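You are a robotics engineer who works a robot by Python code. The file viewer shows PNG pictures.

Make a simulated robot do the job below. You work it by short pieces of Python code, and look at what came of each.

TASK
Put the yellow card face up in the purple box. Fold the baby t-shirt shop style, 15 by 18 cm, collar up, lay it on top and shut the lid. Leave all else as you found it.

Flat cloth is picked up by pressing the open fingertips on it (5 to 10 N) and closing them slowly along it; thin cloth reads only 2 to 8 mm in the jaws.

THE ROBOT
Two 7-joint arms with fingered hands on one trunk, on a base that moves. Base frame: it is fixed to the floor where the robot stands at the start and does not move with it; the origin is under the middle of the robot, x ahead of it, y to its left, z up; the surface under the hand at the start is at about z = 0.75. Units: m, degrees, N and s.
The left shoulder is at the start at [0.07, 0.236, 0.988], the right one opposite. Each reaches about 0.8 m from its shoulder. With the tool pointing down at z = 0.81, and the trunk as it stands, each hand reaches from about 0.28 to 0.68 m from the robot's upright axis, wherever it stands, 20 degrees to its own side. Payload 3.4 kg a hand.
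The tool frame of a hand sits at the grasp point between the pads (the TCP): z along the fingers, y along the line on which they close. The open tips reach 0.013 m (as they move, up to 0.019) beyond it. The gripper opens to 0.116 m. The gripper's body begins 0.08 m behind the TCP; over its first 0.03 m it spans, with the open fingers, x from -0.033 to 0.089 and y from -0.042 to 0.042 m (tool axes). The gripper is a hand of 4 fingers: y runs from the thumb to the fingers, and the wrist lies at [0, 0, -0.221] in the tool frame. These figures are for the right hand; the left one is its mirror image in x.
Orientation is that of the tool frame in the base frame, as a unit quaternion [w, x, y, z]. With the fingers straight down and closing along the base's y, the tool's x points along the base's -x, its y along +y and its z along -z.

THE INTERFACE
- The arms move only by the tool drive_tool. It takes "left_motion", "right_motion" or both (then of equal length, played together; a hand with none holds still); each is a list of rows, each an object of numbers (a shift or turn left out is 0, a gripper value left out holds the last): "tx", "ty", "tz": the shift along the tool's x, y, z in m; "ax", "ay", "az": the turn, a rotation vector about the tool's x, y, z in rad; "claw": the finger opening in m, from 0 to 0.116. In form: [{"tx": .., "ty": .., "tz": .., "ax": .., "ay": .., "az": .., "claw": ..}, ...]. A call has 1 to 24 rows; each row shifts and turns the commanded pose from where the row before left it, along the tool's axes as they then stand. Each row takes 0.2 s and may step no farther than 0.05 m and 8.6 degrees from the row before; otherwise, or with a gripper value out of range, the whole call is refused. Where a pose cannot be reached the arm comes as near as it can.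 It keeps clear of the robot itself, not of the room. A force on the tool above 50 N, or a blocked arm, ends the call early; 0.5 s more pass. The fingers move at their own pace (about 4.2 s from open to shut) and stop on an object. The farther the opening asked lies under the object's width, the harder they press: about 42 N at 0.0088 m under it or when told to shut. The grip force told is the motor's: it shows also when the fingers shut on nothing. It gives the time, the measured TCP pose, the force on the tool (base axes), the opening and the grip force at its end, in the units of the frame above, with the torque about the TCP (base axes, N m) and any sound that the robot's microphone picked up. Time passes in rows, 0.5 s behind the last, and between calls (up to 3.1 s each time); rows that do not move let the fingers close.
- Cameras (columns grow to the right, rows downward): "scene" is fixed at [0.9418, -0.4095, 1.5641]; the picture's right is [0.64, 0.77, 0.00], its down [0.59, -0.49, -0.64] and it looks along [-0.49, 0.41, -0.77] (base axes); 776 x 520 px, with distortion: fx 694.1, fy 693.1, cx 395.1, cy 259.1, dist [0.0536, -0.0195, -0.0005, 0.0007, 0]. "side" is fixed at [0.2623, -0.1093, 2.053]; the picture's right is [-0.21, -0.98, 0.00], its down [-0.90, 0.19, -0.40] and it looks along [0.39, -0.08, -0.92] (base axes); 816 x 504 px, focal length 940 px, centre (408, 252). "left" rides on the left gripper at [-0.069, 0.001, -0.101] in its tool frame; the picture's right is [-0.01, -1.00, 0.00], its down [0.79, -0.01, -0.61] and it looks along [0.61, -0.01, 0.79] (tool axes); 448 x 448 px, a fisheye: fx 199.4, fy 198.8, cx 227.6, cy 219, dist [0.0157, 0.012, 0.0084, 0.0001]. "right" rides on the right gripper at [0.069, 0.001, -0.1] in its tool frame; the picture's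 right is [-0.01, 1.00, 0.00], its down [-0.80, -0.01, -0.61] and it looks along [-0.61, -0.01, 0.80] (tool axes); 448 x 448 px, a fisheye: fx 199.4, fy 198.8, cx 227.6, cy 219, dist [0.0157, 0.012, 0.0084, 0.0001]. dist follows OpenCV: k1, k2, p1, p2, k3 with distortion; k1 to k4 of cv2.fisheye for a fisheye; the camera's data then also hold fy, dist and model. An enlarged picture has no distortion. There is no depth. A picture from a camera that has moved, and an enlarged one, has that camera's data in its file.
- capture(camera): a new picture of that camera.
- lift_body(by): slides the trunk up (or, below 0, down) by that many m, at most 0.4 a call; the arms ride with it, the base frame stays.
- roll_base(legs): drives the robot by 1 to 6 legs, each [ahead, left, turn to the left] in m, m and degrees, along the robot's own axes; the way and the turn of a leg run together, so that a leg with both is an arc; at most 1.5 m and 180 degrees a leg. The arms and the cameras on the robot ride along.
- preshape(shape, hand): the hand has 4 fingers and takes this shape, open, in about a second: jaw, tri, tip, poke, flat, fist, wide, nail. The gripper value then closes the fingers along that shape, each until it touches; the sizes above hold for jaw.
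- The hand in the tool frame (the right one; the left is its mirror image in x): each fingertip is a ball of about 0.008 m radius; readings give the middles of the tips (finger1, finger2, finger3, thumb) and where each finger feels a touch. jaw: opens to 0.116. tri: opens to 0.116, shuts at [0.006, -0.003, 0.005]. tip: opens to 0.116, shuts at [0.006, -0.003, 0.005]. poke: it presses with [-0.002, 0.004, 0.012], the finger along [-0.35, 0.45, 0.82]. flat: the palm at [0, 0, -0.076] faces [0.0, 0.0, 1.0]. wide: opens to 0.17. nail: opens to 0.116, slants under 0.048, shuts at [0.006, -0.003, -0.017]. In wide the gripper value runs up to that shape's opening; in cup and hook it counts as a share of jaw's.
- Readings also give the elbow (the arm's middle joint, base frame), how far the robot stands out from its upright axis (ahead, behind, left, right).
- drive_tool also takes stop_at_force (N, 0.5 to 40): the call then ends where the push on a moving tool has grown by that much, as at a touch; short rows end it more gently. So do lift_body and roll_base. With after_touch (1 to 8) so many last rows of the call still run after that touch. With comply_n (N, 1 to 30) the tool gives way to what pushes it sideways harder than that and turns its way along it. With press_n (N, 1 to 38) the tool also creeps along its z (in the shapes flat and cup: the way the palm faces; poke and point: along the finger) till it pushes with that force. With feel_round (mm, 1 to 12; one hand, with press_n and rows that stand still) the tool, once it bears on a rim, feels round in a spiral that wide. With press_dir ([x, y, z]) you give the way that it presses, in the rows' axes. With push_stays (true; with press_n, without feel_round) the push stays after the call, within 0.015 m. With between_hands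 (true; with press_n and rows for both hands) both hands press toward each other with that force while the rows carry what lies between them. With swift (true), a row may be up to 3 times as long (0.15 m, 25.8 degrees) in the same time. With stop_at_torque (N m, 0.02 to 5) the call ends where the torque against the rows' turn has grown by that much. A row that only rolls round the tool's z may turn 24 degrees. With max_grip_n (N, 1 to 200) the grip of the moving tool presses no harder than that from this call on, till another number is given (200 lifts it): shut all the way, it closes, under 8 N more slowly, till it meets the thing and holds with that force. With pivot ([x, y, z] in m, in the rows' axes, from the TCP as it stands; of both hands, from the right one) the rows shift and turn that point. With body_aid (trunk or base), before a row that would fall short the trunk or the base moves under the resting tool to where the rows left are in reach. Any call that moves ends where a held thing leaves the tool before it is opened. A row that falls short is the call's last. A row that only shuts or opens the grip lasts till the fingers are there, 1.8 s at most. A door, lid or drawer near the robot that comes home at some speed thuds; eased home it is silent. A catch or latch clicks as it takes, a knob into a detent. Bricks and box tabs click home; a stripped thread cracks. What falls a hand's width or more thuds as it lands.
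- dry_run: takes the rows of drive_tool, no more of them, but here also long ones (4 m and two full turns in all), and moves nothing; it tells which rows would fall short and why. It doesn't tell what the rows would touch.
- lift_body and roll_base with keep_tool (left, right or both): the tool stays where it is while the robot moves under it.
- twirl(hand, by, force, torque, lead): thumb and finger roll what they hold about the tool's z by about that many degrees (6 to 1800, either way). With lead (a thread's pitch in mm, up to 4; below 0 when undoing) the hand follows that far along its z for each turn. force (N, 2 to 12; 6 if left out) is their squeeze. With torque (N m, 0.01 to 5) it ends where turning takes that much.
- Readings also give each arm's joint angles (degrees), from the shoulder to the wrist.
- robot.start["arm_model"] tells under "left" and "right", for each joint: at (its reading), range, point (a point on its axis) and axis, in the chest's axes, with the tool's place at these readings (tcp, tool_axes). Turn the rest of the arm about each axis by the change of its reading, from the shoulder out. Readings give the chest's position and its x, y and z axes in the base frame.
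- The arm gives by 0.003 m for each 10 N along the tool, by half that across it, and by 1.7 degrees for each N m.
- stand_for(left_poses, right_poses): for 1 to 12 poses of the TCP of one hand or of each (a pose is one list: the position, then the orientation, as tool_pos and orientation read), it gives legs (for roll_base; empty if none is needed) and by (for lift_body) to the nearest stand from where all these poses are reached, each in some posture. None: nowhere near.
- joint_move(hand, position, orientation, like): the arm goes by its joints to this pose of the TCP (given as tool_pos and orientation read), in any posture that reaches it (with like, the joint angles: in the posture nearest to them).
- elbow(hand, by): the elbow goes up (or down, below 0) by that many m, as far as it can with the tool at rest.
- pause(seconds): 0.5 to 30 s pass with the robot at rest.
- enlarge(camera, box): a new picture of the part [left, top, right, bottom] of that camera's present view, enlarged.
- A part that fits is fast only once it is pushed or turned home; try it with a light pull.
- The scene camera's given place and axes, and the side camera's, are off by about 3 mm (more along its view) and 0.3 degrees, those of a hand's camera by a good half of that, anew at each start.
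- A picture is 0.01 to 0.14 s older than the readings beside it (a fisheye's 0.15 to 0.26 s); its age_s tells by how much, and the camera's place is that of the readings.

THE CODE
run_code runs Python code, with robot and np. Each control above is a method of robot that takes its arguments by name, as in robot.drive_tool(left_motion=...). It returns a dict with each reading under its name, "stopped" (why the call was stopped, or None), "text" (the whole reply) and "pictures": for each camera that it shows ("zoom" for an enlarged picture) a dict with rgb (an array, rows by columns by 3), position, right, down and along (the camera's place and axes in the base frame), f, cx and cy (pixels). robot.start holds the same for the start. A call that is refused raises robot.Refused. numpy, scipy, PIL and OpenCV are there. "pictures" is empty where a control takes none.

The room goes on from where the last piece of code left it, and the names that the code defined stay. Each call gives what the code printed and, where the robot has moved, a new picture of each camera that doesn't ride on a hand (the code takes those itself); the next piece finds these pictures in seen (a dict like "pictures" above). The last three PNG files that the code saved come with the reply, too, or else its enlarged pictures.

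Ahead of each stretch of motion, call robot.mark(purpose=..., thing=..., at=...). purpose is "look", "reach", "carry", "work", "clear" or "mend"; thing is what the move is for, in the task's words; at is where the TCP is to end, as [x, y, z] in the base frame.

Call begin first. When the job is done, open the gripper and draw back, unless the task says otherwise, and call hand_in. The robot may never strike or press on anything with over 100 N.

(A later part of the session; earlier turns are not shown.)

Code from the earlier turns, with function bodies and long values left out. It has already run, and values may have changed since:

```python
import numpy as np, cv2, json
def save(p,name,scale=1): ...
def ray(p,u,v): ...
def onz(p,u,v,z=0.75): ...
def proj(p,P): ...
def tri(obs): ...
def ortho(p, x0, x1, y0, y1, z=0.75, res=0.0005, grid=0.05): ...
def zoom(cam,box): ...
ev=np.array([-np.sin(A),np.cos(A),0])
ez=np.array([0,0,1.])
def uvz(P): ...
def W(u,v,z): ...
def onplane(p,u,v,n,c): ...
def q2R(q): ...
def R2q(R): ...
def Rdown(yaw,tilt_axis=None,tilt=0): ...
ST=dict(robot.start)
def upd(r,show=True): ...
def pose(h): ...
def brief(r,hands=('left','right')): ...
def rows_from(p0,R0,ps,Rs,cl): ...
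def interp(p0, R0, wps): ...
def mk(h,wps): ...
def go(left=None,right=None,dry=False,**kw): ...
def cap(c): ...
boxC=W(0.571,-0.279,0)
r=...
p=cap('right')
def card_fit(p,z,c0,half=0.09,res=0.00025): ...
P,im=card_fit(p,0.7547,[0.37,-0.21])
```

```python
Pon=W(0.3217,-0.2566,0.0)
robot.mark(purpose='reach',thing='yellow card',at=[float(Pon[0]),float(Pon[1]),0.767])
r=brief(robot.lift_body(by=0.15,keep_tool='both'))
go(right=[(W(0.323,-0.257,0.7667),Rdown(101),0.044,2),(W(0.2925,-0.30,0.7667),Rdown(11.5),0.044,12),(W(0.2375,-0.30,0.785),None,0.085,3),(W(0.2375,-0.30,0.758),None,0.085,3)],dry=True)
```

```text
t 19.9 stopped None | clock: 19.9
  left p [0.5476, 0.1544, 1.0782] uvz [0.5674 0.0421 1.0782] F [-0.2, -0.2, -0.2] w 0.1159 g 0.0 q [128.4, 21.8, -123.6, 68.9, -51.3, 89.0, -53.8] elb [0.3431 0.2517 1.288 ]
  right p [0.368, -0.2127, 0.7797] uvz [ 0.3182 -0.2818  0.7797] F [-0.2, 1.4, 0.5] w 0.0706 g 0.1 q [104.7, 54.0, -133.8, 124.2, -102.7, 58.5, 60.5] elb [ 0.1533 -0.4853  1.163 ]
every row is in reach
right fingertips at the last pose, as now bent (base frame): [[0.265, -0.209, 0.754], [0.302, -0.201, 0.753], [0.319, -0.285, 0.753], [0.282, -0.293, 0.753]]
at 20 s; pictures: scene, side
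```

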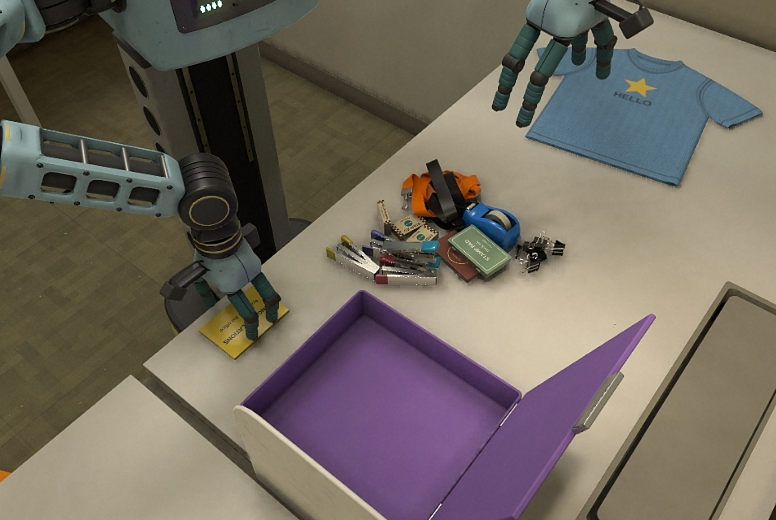

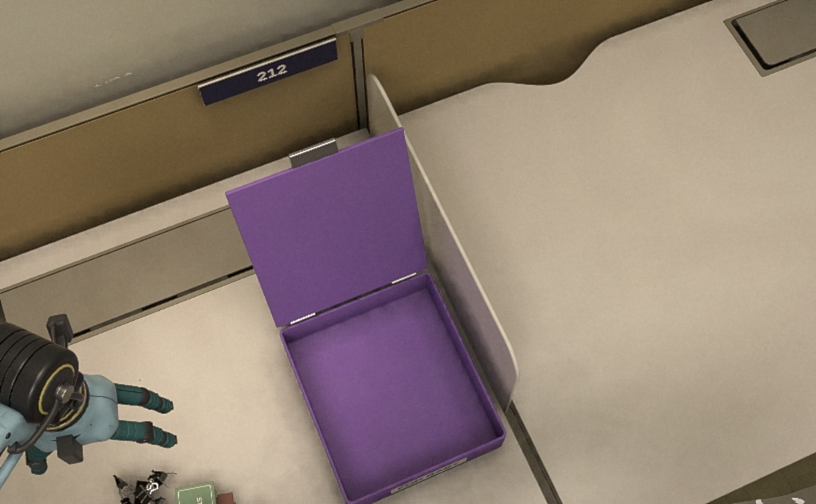

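```python
r=go(right=[(Pon+ez*0.776,Rdown(101.1),0.044,5),(Pon+ez*0.7675,None,0.044,2)])
Pend=W(0.2945,-0.285,0.7675)
robot.mark(purpose='work',thing='yellow card',at=[float(x) for x in Pend])
z=pose('right')[0][2]
r=go(right=[(W(0.3217,-0.2566,z),None,None,2),(W(0.314,-0.275,z),Rdown(46),None,8),(W(0.2945,-0.285,z),Rdown(11.5),None,6)],press_n=5)
p=cap('right'); save(p,'r.png',2)
P,im=card_fit(p,0.7547,W(0.27,-0.285,0)[:2]); save(im,'o.png')
print([uvz(x) for x in P],uvz(P.mean(0)))
z=zoom('scene',[150,275,290,375]); save(z,'z.png')
```

```text
t 21.8 stopped None | clock: 21.8
  right p [0.3657, -0.1876, 0.769] uvz [ 0.321  -0.2567  0.769 ] F [0.4, 0.7, 2.4] w 0.0432 g 0.0 q [95.2, 50.7, -125.1, 121.8, -104.8, 62.3, 63.0] elb [ 0.1704 -0.4765  1.14  ]
   right_touch: [-, [-0.0198, 0.0317, 0.0136], [-0.0198, -0.0337, 0.0132], -]
   right joints allow a turn about the tool's z of: [110.0, -230.0]
t 25.6 stopped None | clock: 25.6
  right p [0.3463, -0.2206, 0.7683] uvz [ 0.2954 -0.2852  0.7683] F [1.2, 1.8, 3.7] w 0.045 g 0.1 q [86.5, 62.7, -117.0, 126.8, -110.9, 67.3, 147.0] elb [ 0.1195 -0.501   1.117 ]
   right_touch: [-, -, [-0.0167, -0.033, 0.0121], -]
   right joints allow a turn about the tool's z of: [20.0, -320.0]
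[array([ 0.361 , -0.2345,  0.7547]), array([ 0.3591, -0.3359,  0.7547]), array([ 0.2834, -0.3344,  0.7547]), array([ 0.2853, -0.2331,  0.7547])] [ 0.3222 -0.2845  0.7547]
at 26 s; pictures: scene, side, r.png, o.png, z.png
```

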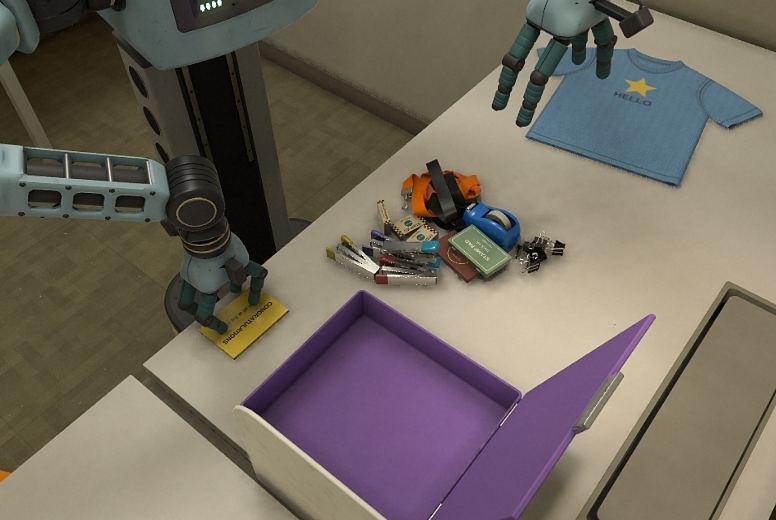

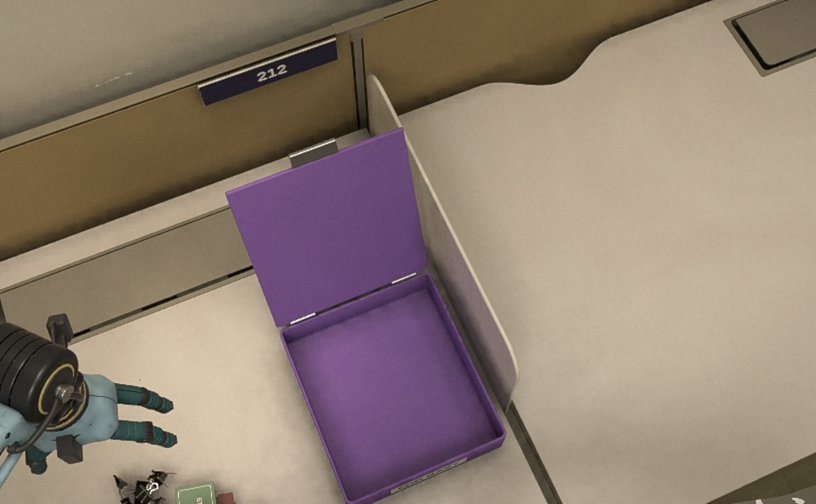

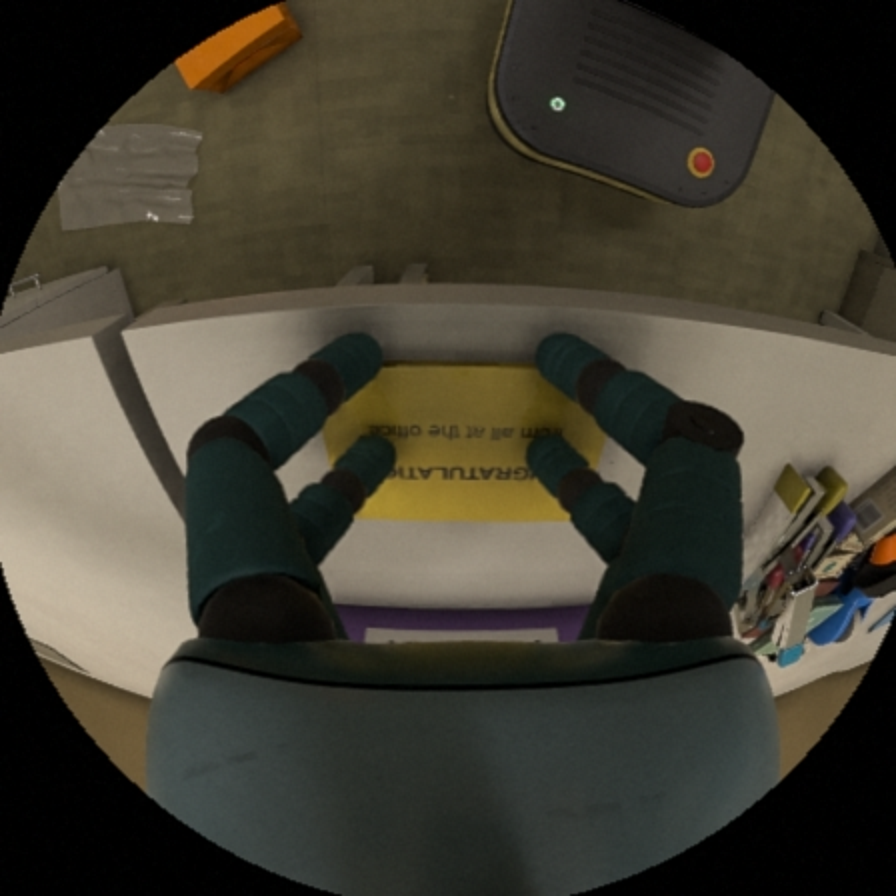

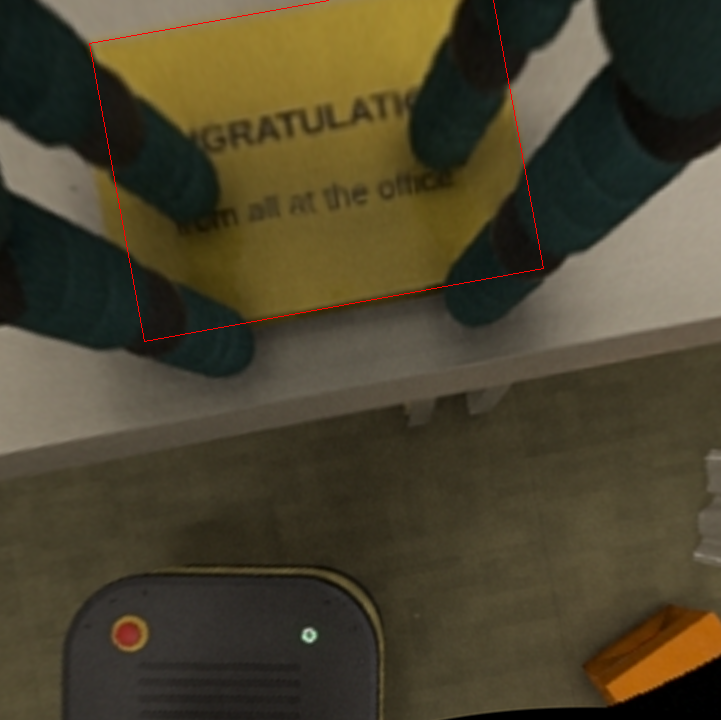

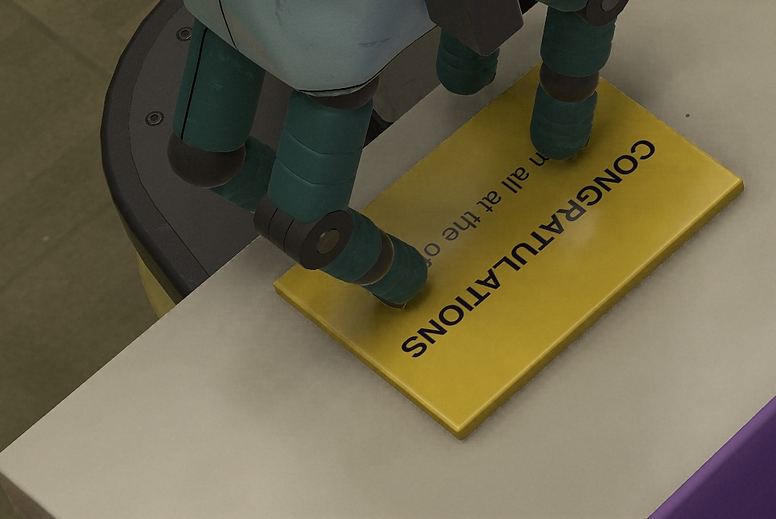

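```python
for uv in [(250,312),(450,302),(650,307)]: print('edge',uvz(onz(p,uv[0]/2,uv[1]/2,0.75)))
for uv in [(400,366),(520,367),(400,520),(560,521)]: print('card edge',uvz(onz(p,uv[0]/2,uv[1]/2,0.7547)))
Rk=Rdown(11.2)
P1=W(0.3255,-0.2806,0)
robot.mark(purpose='mend',thing='yellow card',at=[float(P1[0]),float(P1[1]),0.7632])
p0,R0=pose('right')
r=go(right=[([p0[0],p0[1],0.774],Rk,0.05,1),(P1+ez*0.776,Rk,0.116,12)])
p=cap('right'); save(p,'r.png',2)
P,im=card_fit(p,0.7547,W(0.32,-0.28,0)[:2]); save(im,'o.png')
print([uvz(x) for x in P],uvz(P.mean(0)))
```

```text
edge [ 0.2644 -0.3537  0.75  ]
edge [ 0.265  -0.2868  0.75  ]
edge [ 0.2635 -0.2211  0.75  ]
card edge [ 0.2849 -0.303   0.7547]
card edge [ 0.2853 -0.2643  0.7547]
card edge [ 0.3598 -0.3099  0.7547]
card edge [ 0.3616 -0.2385  0.7547]
t 28.9 stopped None | clock: 28.9
  right p [0.3748, -0.2097, 0.7751] uvz [ 0.3255 -0.2802  0.7751] F [0.1, 0.1, 0.3] w 0.1148 g 0.2 q [86.7, 58.3, -114.0, 121.0, -105.9, 67.9, 144.9] elb [ 0.1396 -0.4927  1.118 ]
   right joints allow a turn about the tool's z of: [30.0, -320.0]
[array([ 0.3636, -0.2283,  0.7547]), array([ 0.3617, -0.3357,  0.7547]), array([ 0.2855, -0.3343,  0.7547]), array([ 0.2875, -0.2269,  0.7547])] [ 0.3246 -0.2813  0.7547]
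at 29 s; pictures: scene, side, r.png, o.png
```

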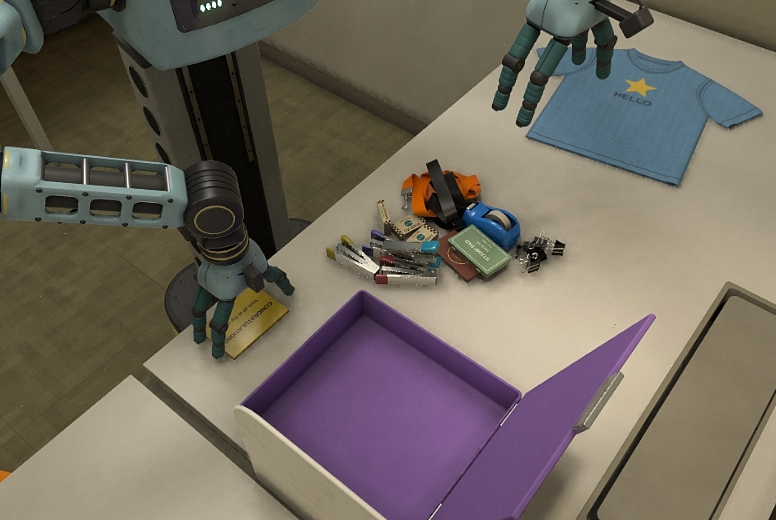

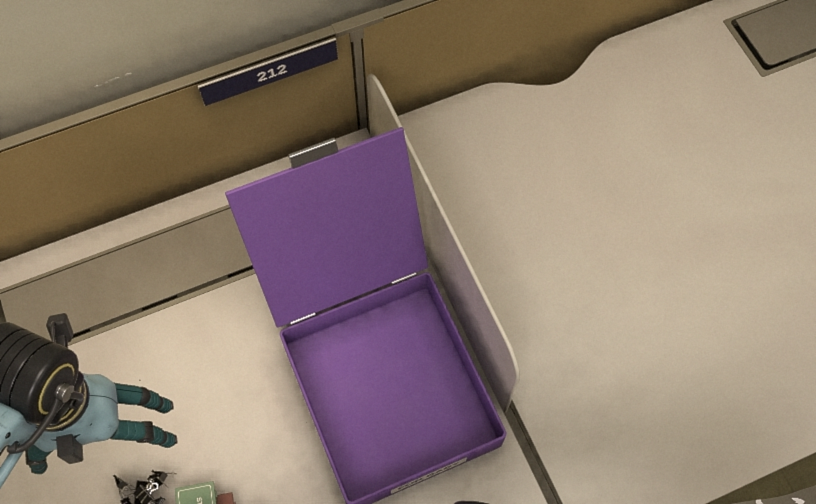

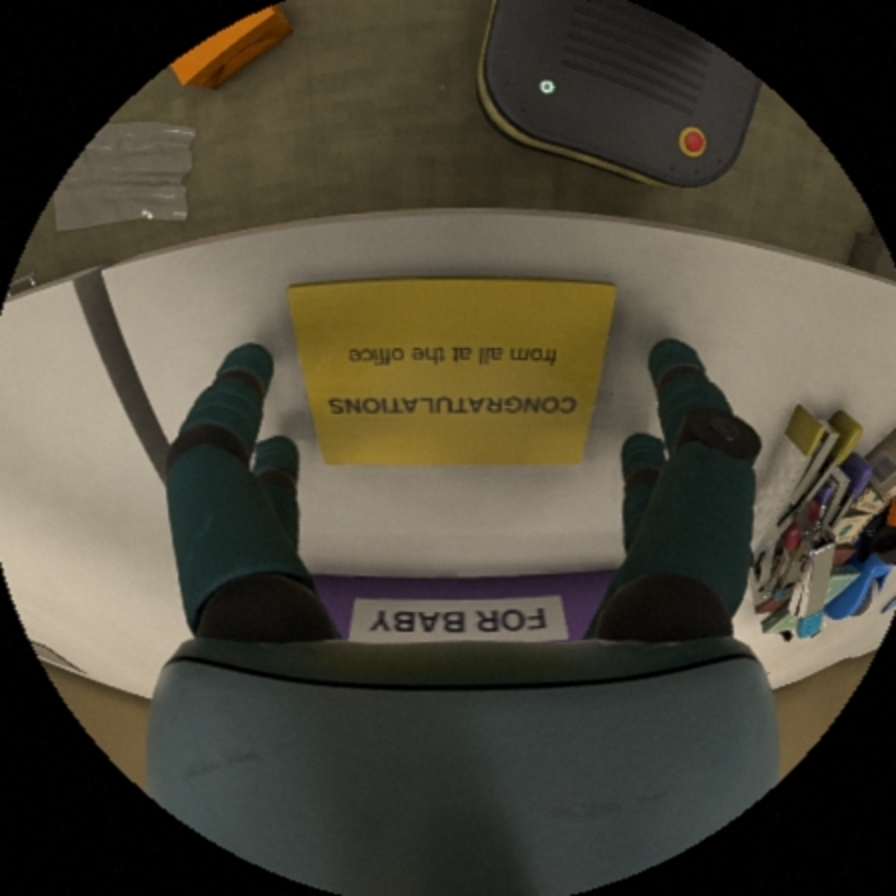

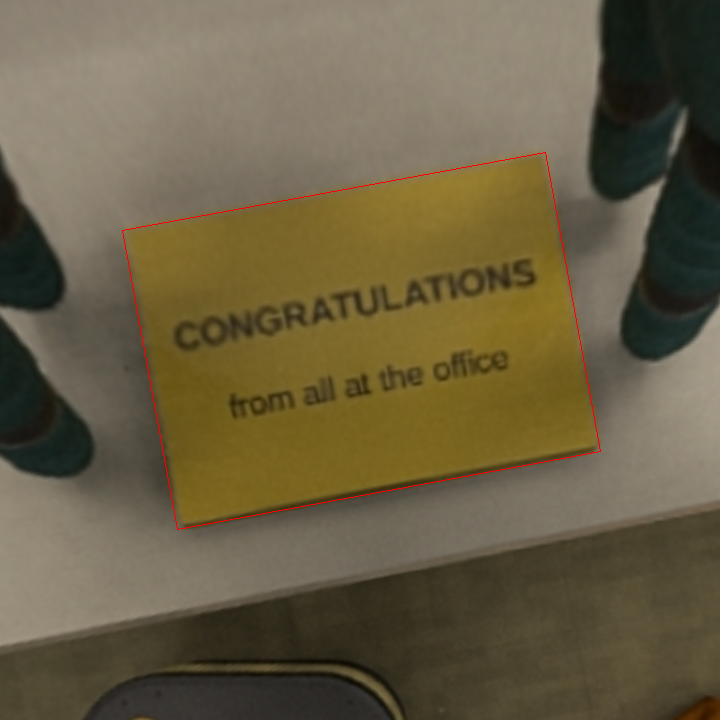

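```python
Rk=Rdown(10.8)
P1=W(0.3295,-0.2812,0)
r=go(right=[(P1+ez*0.768,Rk,0.112,2),(P1+ez*0.7632,Rk,0.112,2),(None,None,0.107,2),(None,None,0.1025,1),(None,None,0.1025,2)],max_grip_n=6)
print(r['right_fingertips'])
```

```text
t 31.4 stopped None | clock: 31.4
  right p [0.3785, -0.2096, 0.7635] uvz [ 0.3291 -0.2809  0.7635] F [0.0, 1.0, 3.4] w 0.1073 g 5.1 q [85.2, 56.7, -114.3, 118.9, -107.0, 67.0, 145.5] elb [ 0.1455 -0.4888  1.113 ]
   right_touch: [[0.0181, 0.0536, 0.0091], [-0.0191, 0.0547, 0.0103], [-0.0196, -0.0527, 0.0088], [0.0176, -0.0532, 0.0091]]
   right joints allow a turn about the tool's z of: [30.0, -320.0]
[[0.0185, 0.0575, 0.0062], [-0.0191, 0.0596, 0.0064], [-0.0189, -0.0577, 0.0059], [0.0175, -0.0593, 0.0063]]
at 31 s; pictures: scene, side
```

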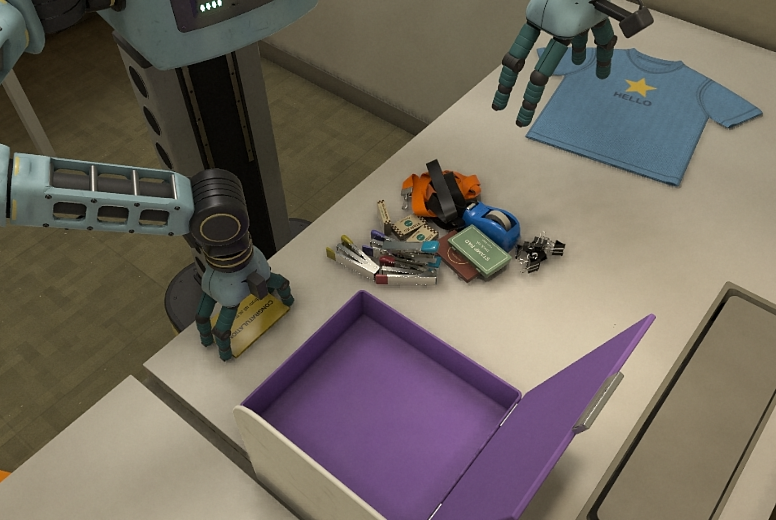

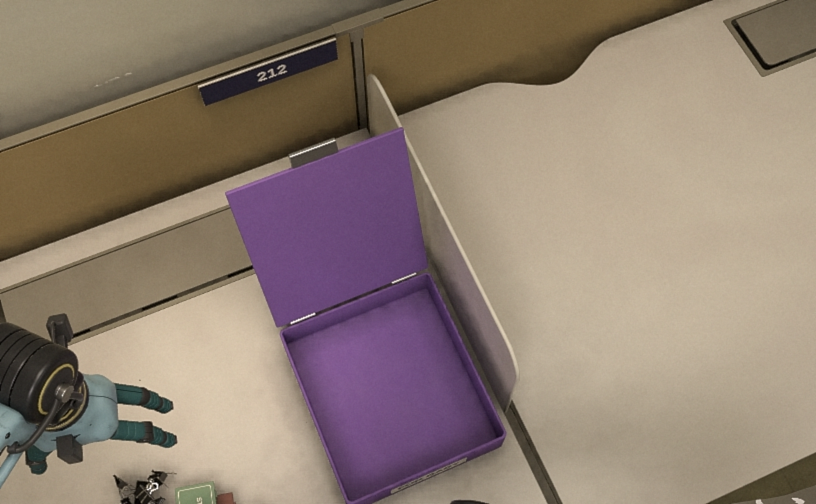

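```python
CMD={'right':(P1+ez*0.7632,Rk)}
def mk(h,wps):
    p0,R0=CMD.get(h) or pose(h)
    ps,Rs,cl=interp(p0,R0,wps)
    return rows_from(p0,R0,ps,Rs,cl),(ps[-1],Rs[-1])
def go(left=None,right=None,dry=False,**kw):
    a={};end={}
    for h,w in(('left',left),('right',right)):
        if w: a[h+'_motion'],end[h]=mk(h,w)
    if dry: print(robot.dry_run(**a)['text']); return
    r=brief(robot.drive_tool(**a,**kw),list(end))
    for h in end:
        CMD[h]=end[h] if (r['stopped'] is None and 'press_n' not in kw and 'comply_n' not in kw) else None
    return r
P2=W(0.2765,-0.2812,0.7632)
robot.mark(purpose='work',thing='yellow card',at=[float(x) for x in P2])
r=go(right=[(P2,None,None,7)])
print(r['right_fingertips'])
p=cap('right'); save(p,'r.png',2)
P,im=card_fit(p,0.7547,W(0.27,-0.28,0)[:2]); save(im,'o.png')
print([uvz(x) for x in P],uvz(P.mean(0)))
z=zoom('scene',[140,255,280,355]); save(z,'z.png')
```

```text
t 33.2 stopped None | clock: 33.2
  right p [0.3264, -0.2207, 0.7637] uvz [ 0.2758 -0.2813  0.7637] F [1.6, 0.7, 2.5] w 0.1076 g 5.1 q [83.8, 64.7, -116.5, 130.0, -114.0, 68.0, 150.0] elb [ 0.1097 -0.504   1.111 ]
   right_touch: [[0.0184, 0.0515, 0.0081], [-0.019, 0.0553, 0.0097], [-0.0176, -0.0528, 0.0087], [0.0172, -0.0526, 0.009]]
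   right joints allow a turn about the tool's z of: [20.0, -330.0]
[[0.0185, 0.0575, 0.0062], [-0.0191, 0.0596, 0.0064], [-0.0189, -0.0577, 0.0059], [0.0175, -0.0593, 0.0063]]
[array([ 0.3069, -0.2259,  0.7547]), array([ 0.3065, -0.334 ,  0.7547]), array([ 0.2303, -0.3337,  0.7547]), array([ 0.2307, -0.2256,  0.7547])] [ 0.2686 -0.2798  0.7547]
at 33 s; pictures: scene, side, r.png, o.png, z.png
```

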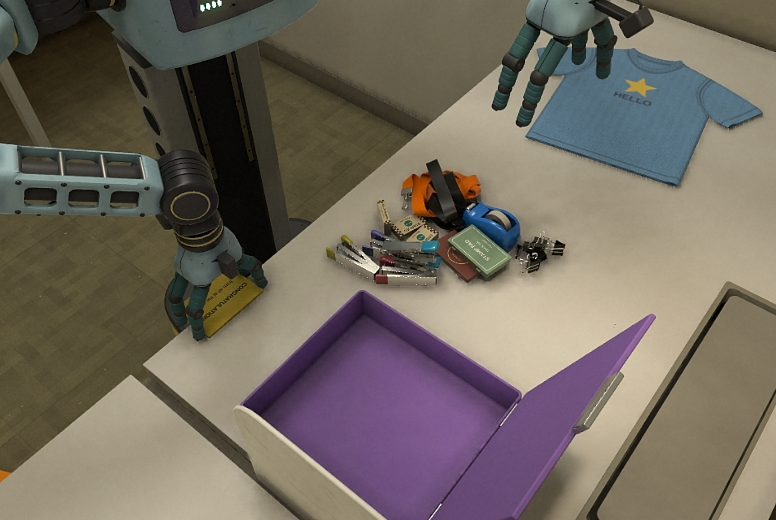

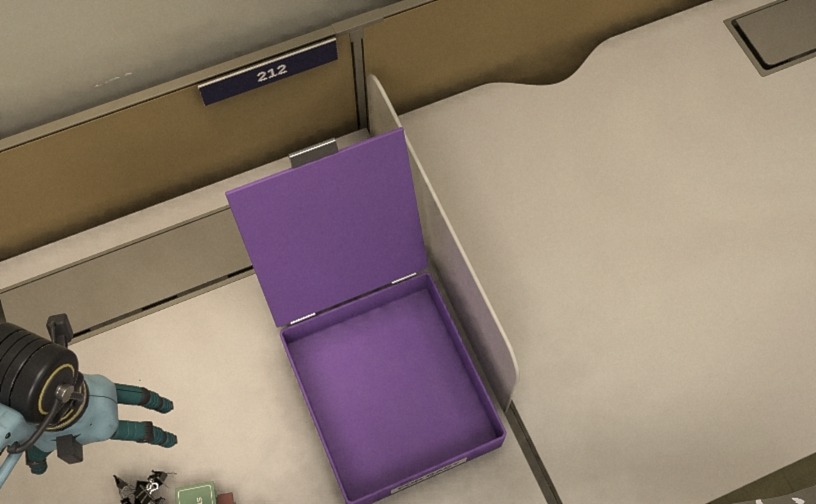

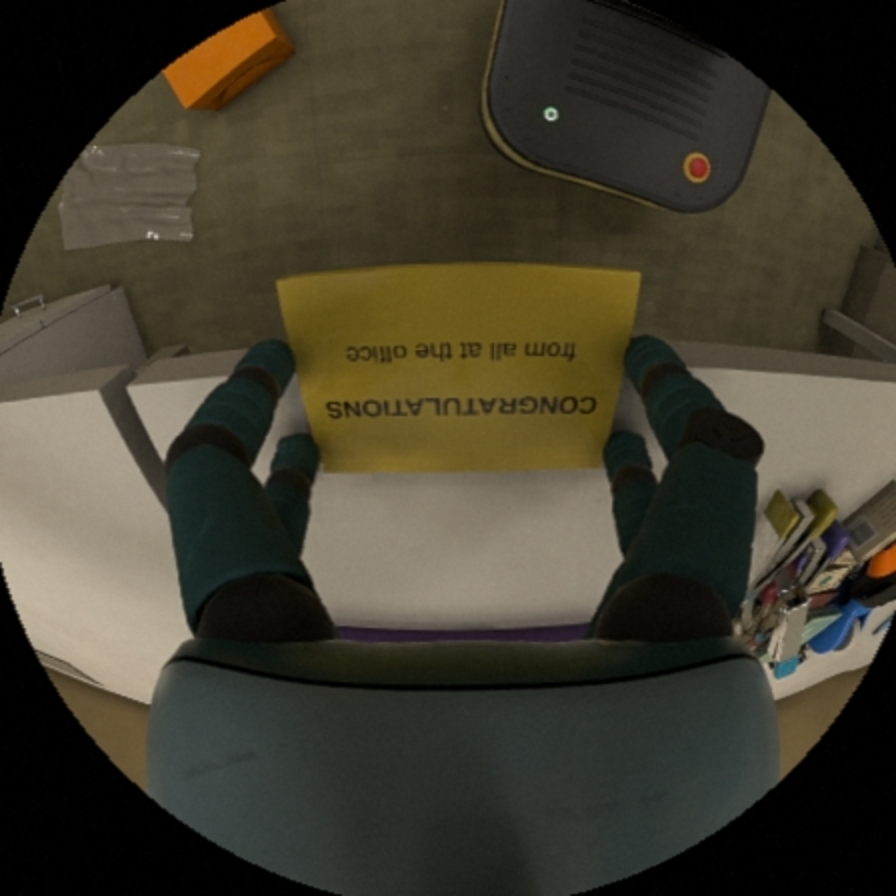

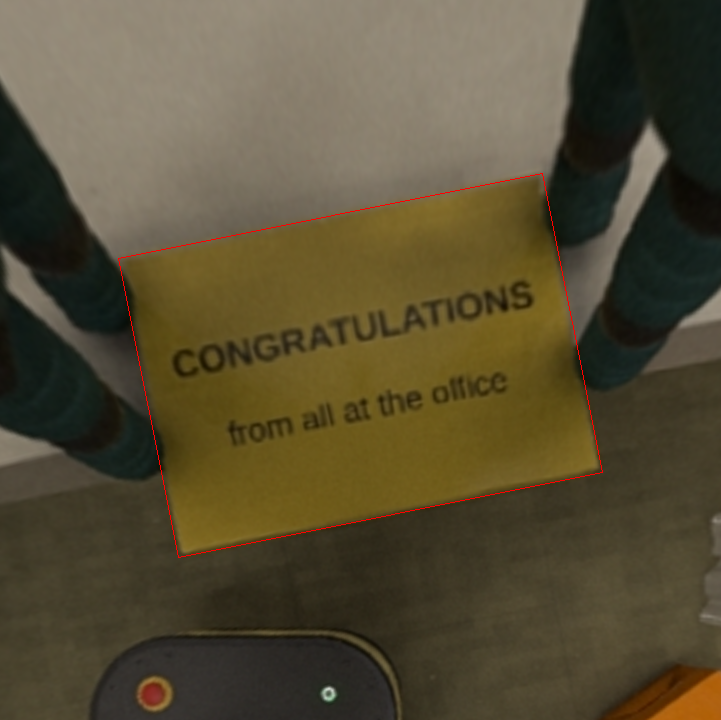

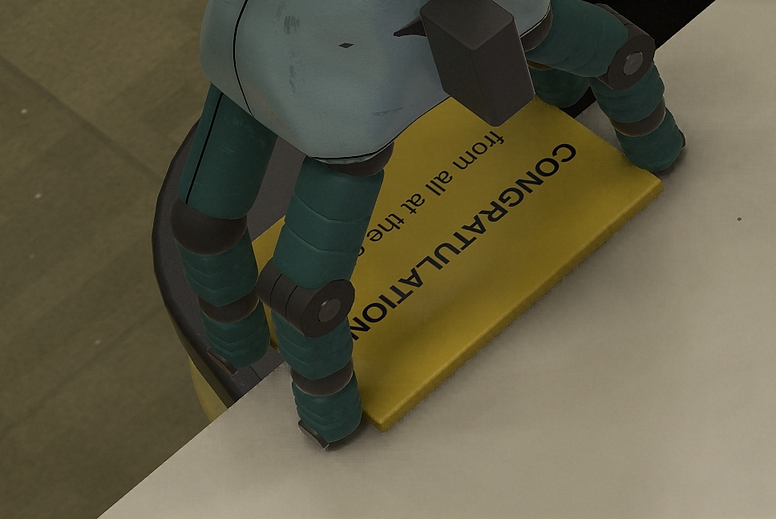

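```python
for uv in [(170,382),(205,377),(720,368),(790,373)]: print('edge',uvz(onz(p,uv[0]/2,uv[1]/2,0.75)))
for uv in [(330,268),(460,263),(600,268),(330,471),(460,471),(600,467)]: print('card',uvz(onz(p,uv[0]/2,uv[1]/2,0.7547)))
for uv in [(100,517),(270,373),(610,92),(712,2)]: print('edge s',uvz(onz(z,*uv,0.75)))
for uv in [(385,430),(662,190)]: print('card bottom s',uvz(onz(z,*uv,0.75)))
```

```text
edge [ 0.2651 -0.3912  0.75  ]
edge [ 0.2644 -0.3731  0.75  ]
edge [ 0.2647 -0.1838  0.75  ]
edge [ 0.2648 -0.1457  0.75  ]
card [ 0.2303 -0.3154  0.7547]
card [ 0.2312 -0.2789  0.7547]
card [ 0.2316 -0.2393  0.7547]
card [ 0.306  -0.3301  0.7547]
card [ 0.3066 -0.2803  0.7547]
card [ 0.3065 -0.2264  0.7547]
edge s [ 0.2674 -0.3966  0.75  ]
edge s [ 0.2671 -0.3384  0.75  ]
edge s [ 0.2683 -0.2123  0.75  ]
edge s [ 0.2671 -0.1698  0.75  ]
card bottom s [ 0.3054 -0.3313  0.75  ]
card bottom s [ 0.3055 -0.228   0.75  ]
at 33 s; pictures: none, as the robot has not moved
```

```python
Rt=Rdown(11.0,ev,-7.9)
P3=W(0.2748,-0.2805,0.7605)
robot.mark(purpose='reach',thing='yellow card',at=[float(x) for x in P3])
r=go(right=[(W(0.2810,-0.2812,0.7632),None,None,2),(None,None,None,1),(None,None,0.114,1),(None,None,0.114,1),(P3,Rt,0.114,3)])
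print(r['right_fingertips'])
p=cap('right'); save(p,'r.png',2)
P,im=card_fit(p,0.7547,W(0.27,-0.28,0)[:2]); save(im,'o.png')
print([uvz(x) for x in P],uvz(P.mean(0)))
def tips(h):
    p0,R0=pose(h); return [uvz(p0+R0@np.array(t)) for t in ST[h+'_fingertips']]
print(tips('right'))
z=zoom('scene',[140,255,280,355]); save(z,'z.png')
```

```text
t 35.8 stopped None | clock: 35.8
  right p [0.3251, -0.2202, 0.761] uvz [ 0.2747 -0.2806  0.761 ] F [0.5, 1.1, 2.9] w 0.113 g 0.0 q [83.2, 68.4, -119.9, 135.3, -127.1, 64.1, 155.9] elb [ 0.0913 -0.5094  1.111 ]
   right_touch: [-, [-0.0177, 0.0627, 0.0137], [-0.0181, -0.0621, 0.0135], -]
   right joints allow a turn about the tool's z of: [20.0, -330.0]
[[0.0194, 0.0623, 0.0066], [-0.0187, 0.0631, 0.0063], [-0.0188, -0.0619, 0.0071], [0.0189, -0.0618, 0.005]]
[array([ 0.3115, -0.2262,  0.7547]), array([ 0.311 , -0.3338,  0.7547]), array([ 0.2332, -0.3334,  0.7547]), array([ 0.2337, -0.2258,  0.7547])] [ 0.2723 -0.2798  0.7547]
[array([ 0.2571, -0.2181,  0.7518]), array([ 0.2948, -0.2177,  0.7573]), array([ 0.2935, -0.3427,  0.7566]), array([ 0.2559, -0.3422,  0.7535])]
at 36 s; pictures: scene, side, r.png, o.png, z.png
```

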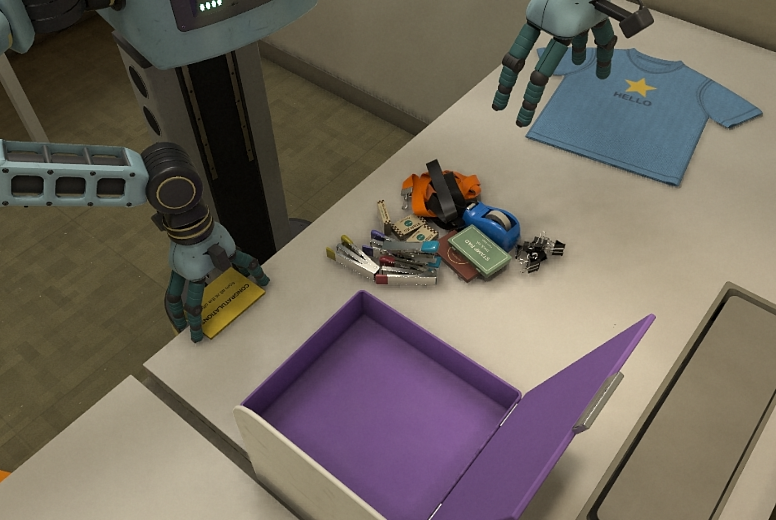

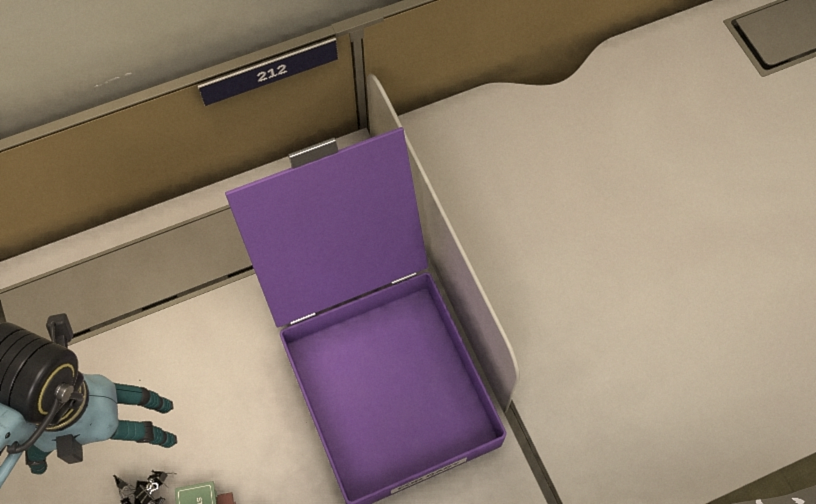

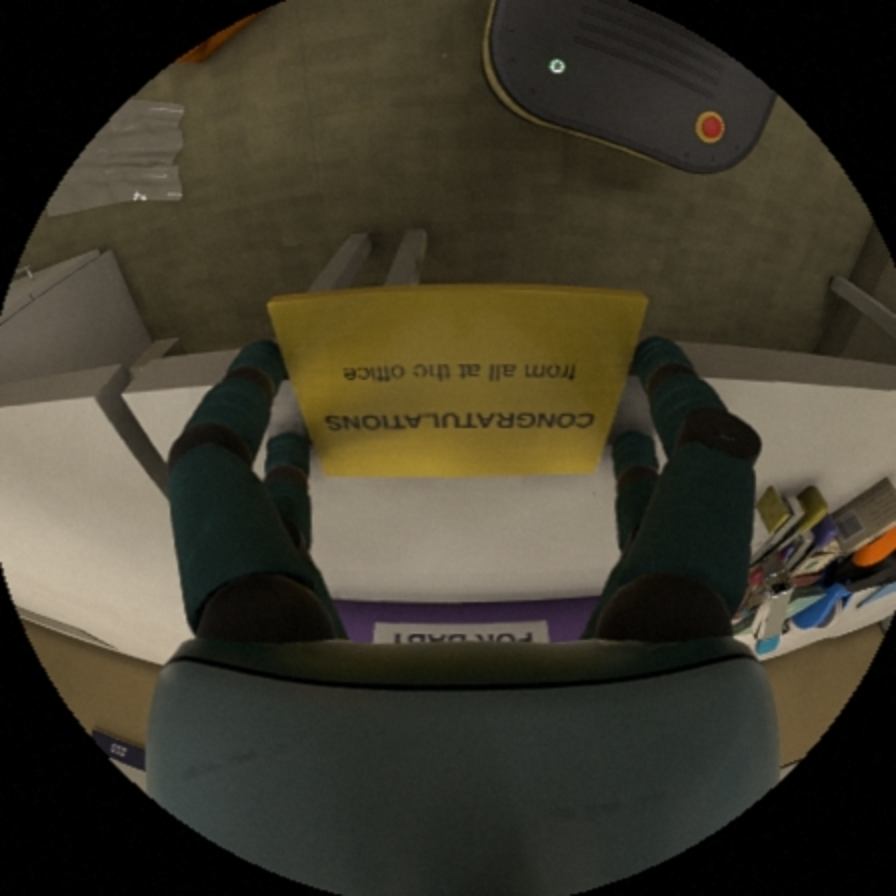

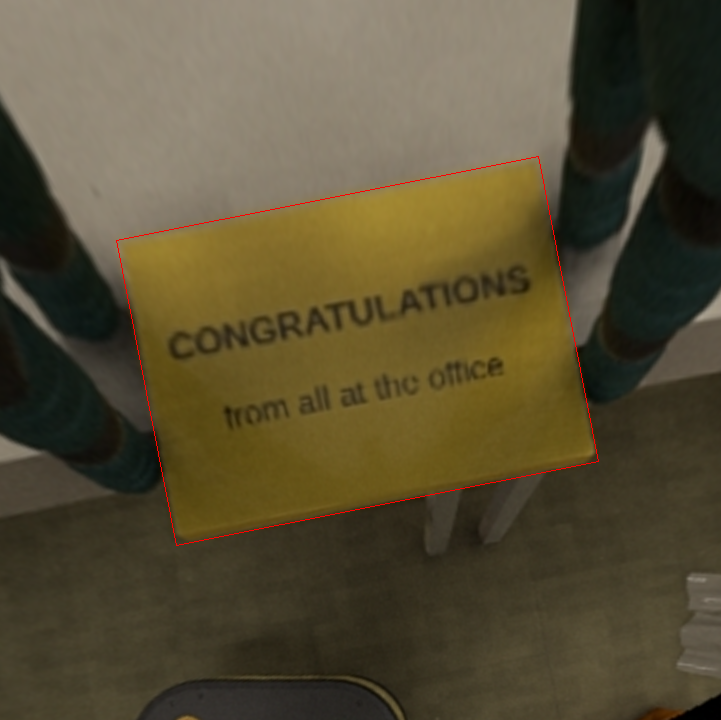

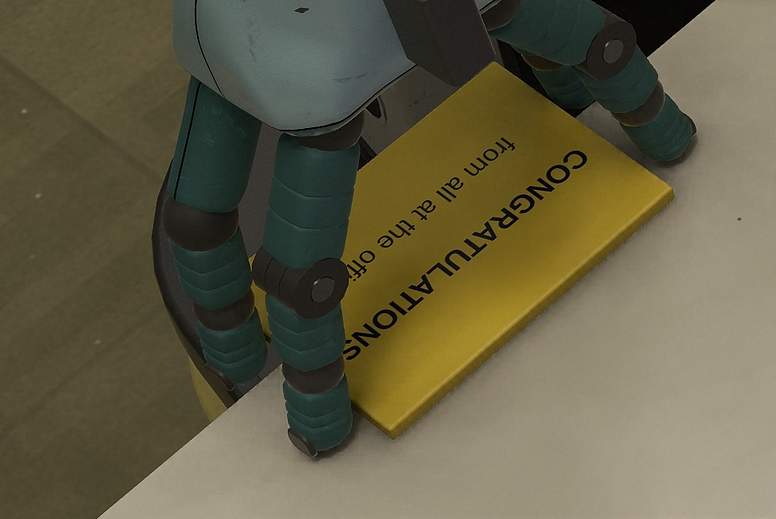

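```python
r=go(right=[(None,None,0.1015,1),(None,None,0.1015,2)],max_grip_n=10)
print(tips('right'))
robot.mark(purpose='carry',thing='yellow card',at=[float(boxC[0]),float(boxC[1]),0.765])
r=go(right=[(P3+W(0.004,0,0.004),None,None,2),(P3+W(0.035,0,0.02),None,None,3)])
p=cap('right'); save(p,'r.png',2)
z=zoom('scene',[140,245,280,345]); save(z,'z.png')
```

```text
t 37.7 stopped None | clock: 37.7
  right p [0.3247, -0.2203, 0.7607] uvz [ 0.2743 -0.2806  0.7607] F [0.0, 0.9, 1.8] w 0.1022 g 3.2 q [83.2, 68.5, -119.9, 135.2, -127.0, 64.0, 155.9] elb [ 0.0913 -0.5094  1.111 ]
   right_touch: [[0.0189, 0.053, 0.0027], [-0.0186, 0.0542, 0.0069], [-0.0175, -0.0538, 0.0095], [0.0184, -0.0526, 0.0028]]
   right joints allow a turn about the tool's z of: [20.0, -330.0]
[array([ 0.257 , -0.2206,  0.7538]), array([ 0.2942, -0.2225,  0.7578]), array([ 0.2934, -0.339 ,  0.7572]), array([ 0.2558, -0.3387,  0.7533])]
t 40.2 stopped None | clock: 40.2
  right p [0.3586, -0.2135, 0.7799] uvz [ 0.3088 -0.2807  0.7799] F [0.5, 0.4, -0.2] w 0.1012 g 5.1 q [85.7, 65.1, -115.6, 130.9, -119.1, 65.7, 152.3] elb [ 0.1085 -0.5048  1.117 ]
   right_touch: [[0.0182, 0.0525, 0.0046], [-0.0156, 0.0529, 0.0155], [-0.0152, -0.0507, 0.0169], [0.0181, -0.0518, 0.0041]]
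   right joints allow a turn about the tool's z of: [20.0, -330.0]
at 40 s; pictures: scene, side, r.png, z.png
```

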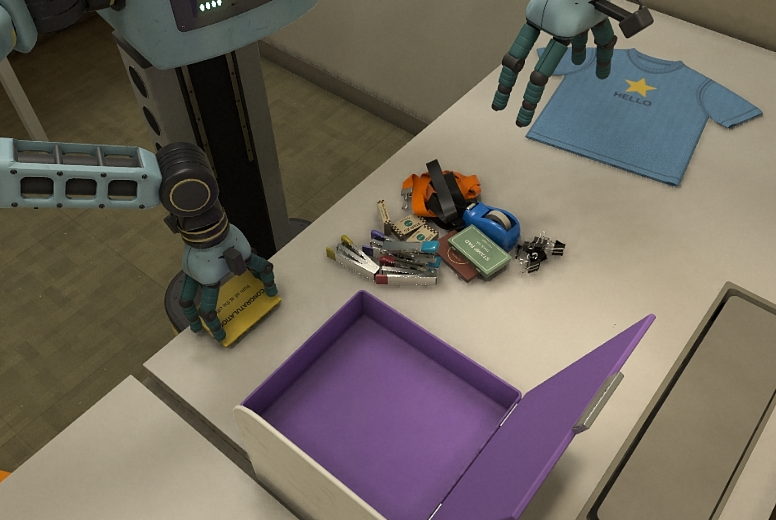

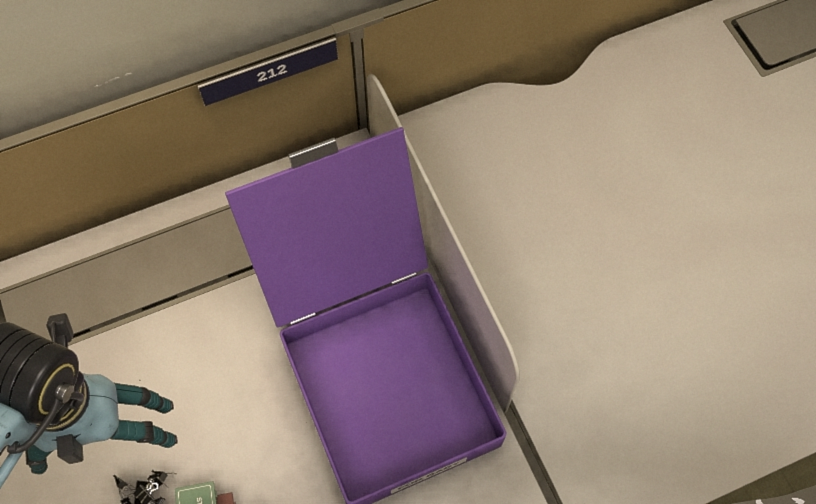

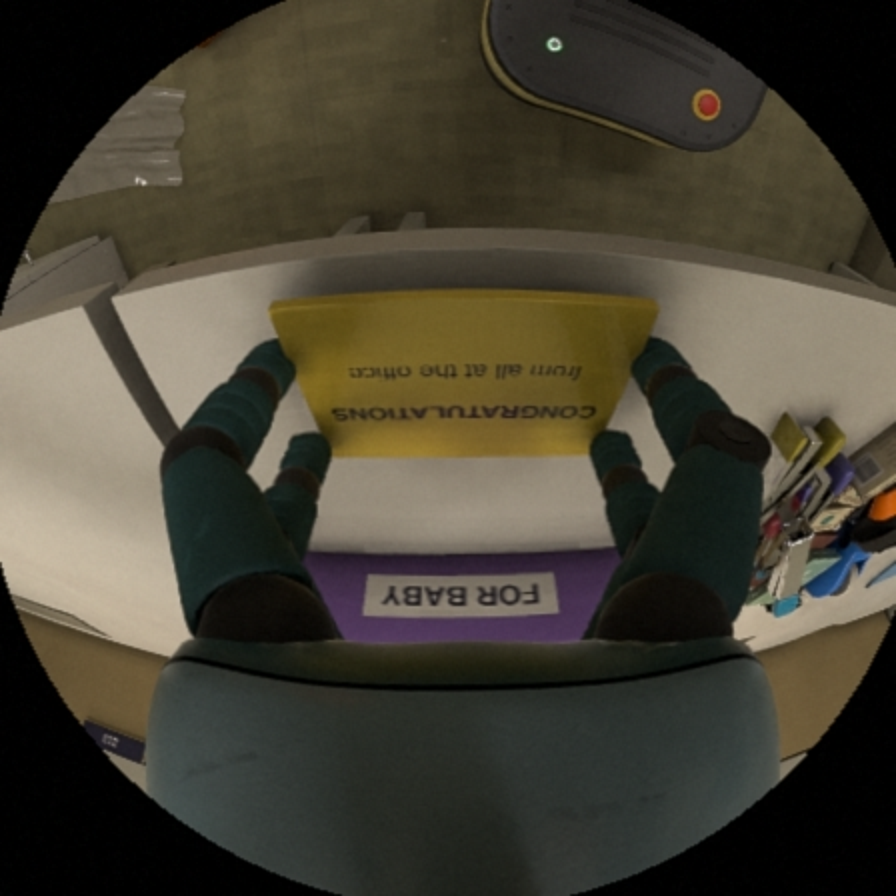

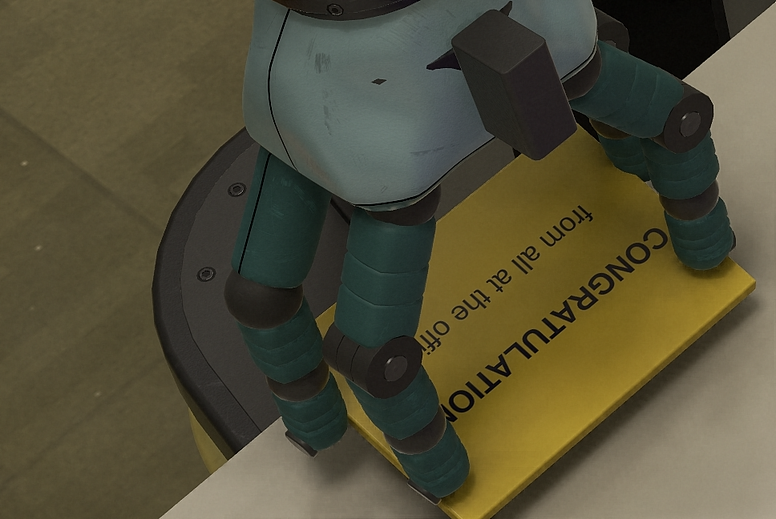

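```python
Rt2=Rdown(11.4,ev,-11)
r=go(right=[(W(0.325,-0.28,0.83),None,None,3),(W(0.36,-0.28,0.872),None,None,2),(W(0.42,-0.28,0.885),None,None,2),(W(0.51,-0.279,0.878),Rt2,None,3),(W(0.565,-0.279,0.845),Rt2,None,2),(W(0.577,-0.279,0.795),Rt2,None,3)])
p=cap('right'); save(p,'r.png',2)
```

```text
t 43.9 stopped None | clock: 43.9
  right p [0.6203, -0.1597, 0.7935] uvz [ 0.576  -0.2802  0.7935] F [0.0, 0.2, 0.5] w 0.1012 g 1.5 q [83.8, 23.9, -104.5, 61.4, -92.6, 62.6, 118.7] elb [ 0.2582 -0.3811  1.104 ]
   right_touch: [[0.0184, 0.0537, 0.0026], -, -, [0.0192, -0.0509, 0.0031]]
   right joints allow a turn about the tool's z of: [50.0, -290.0]
at 44 s; pictures: scene, side, r.png
```

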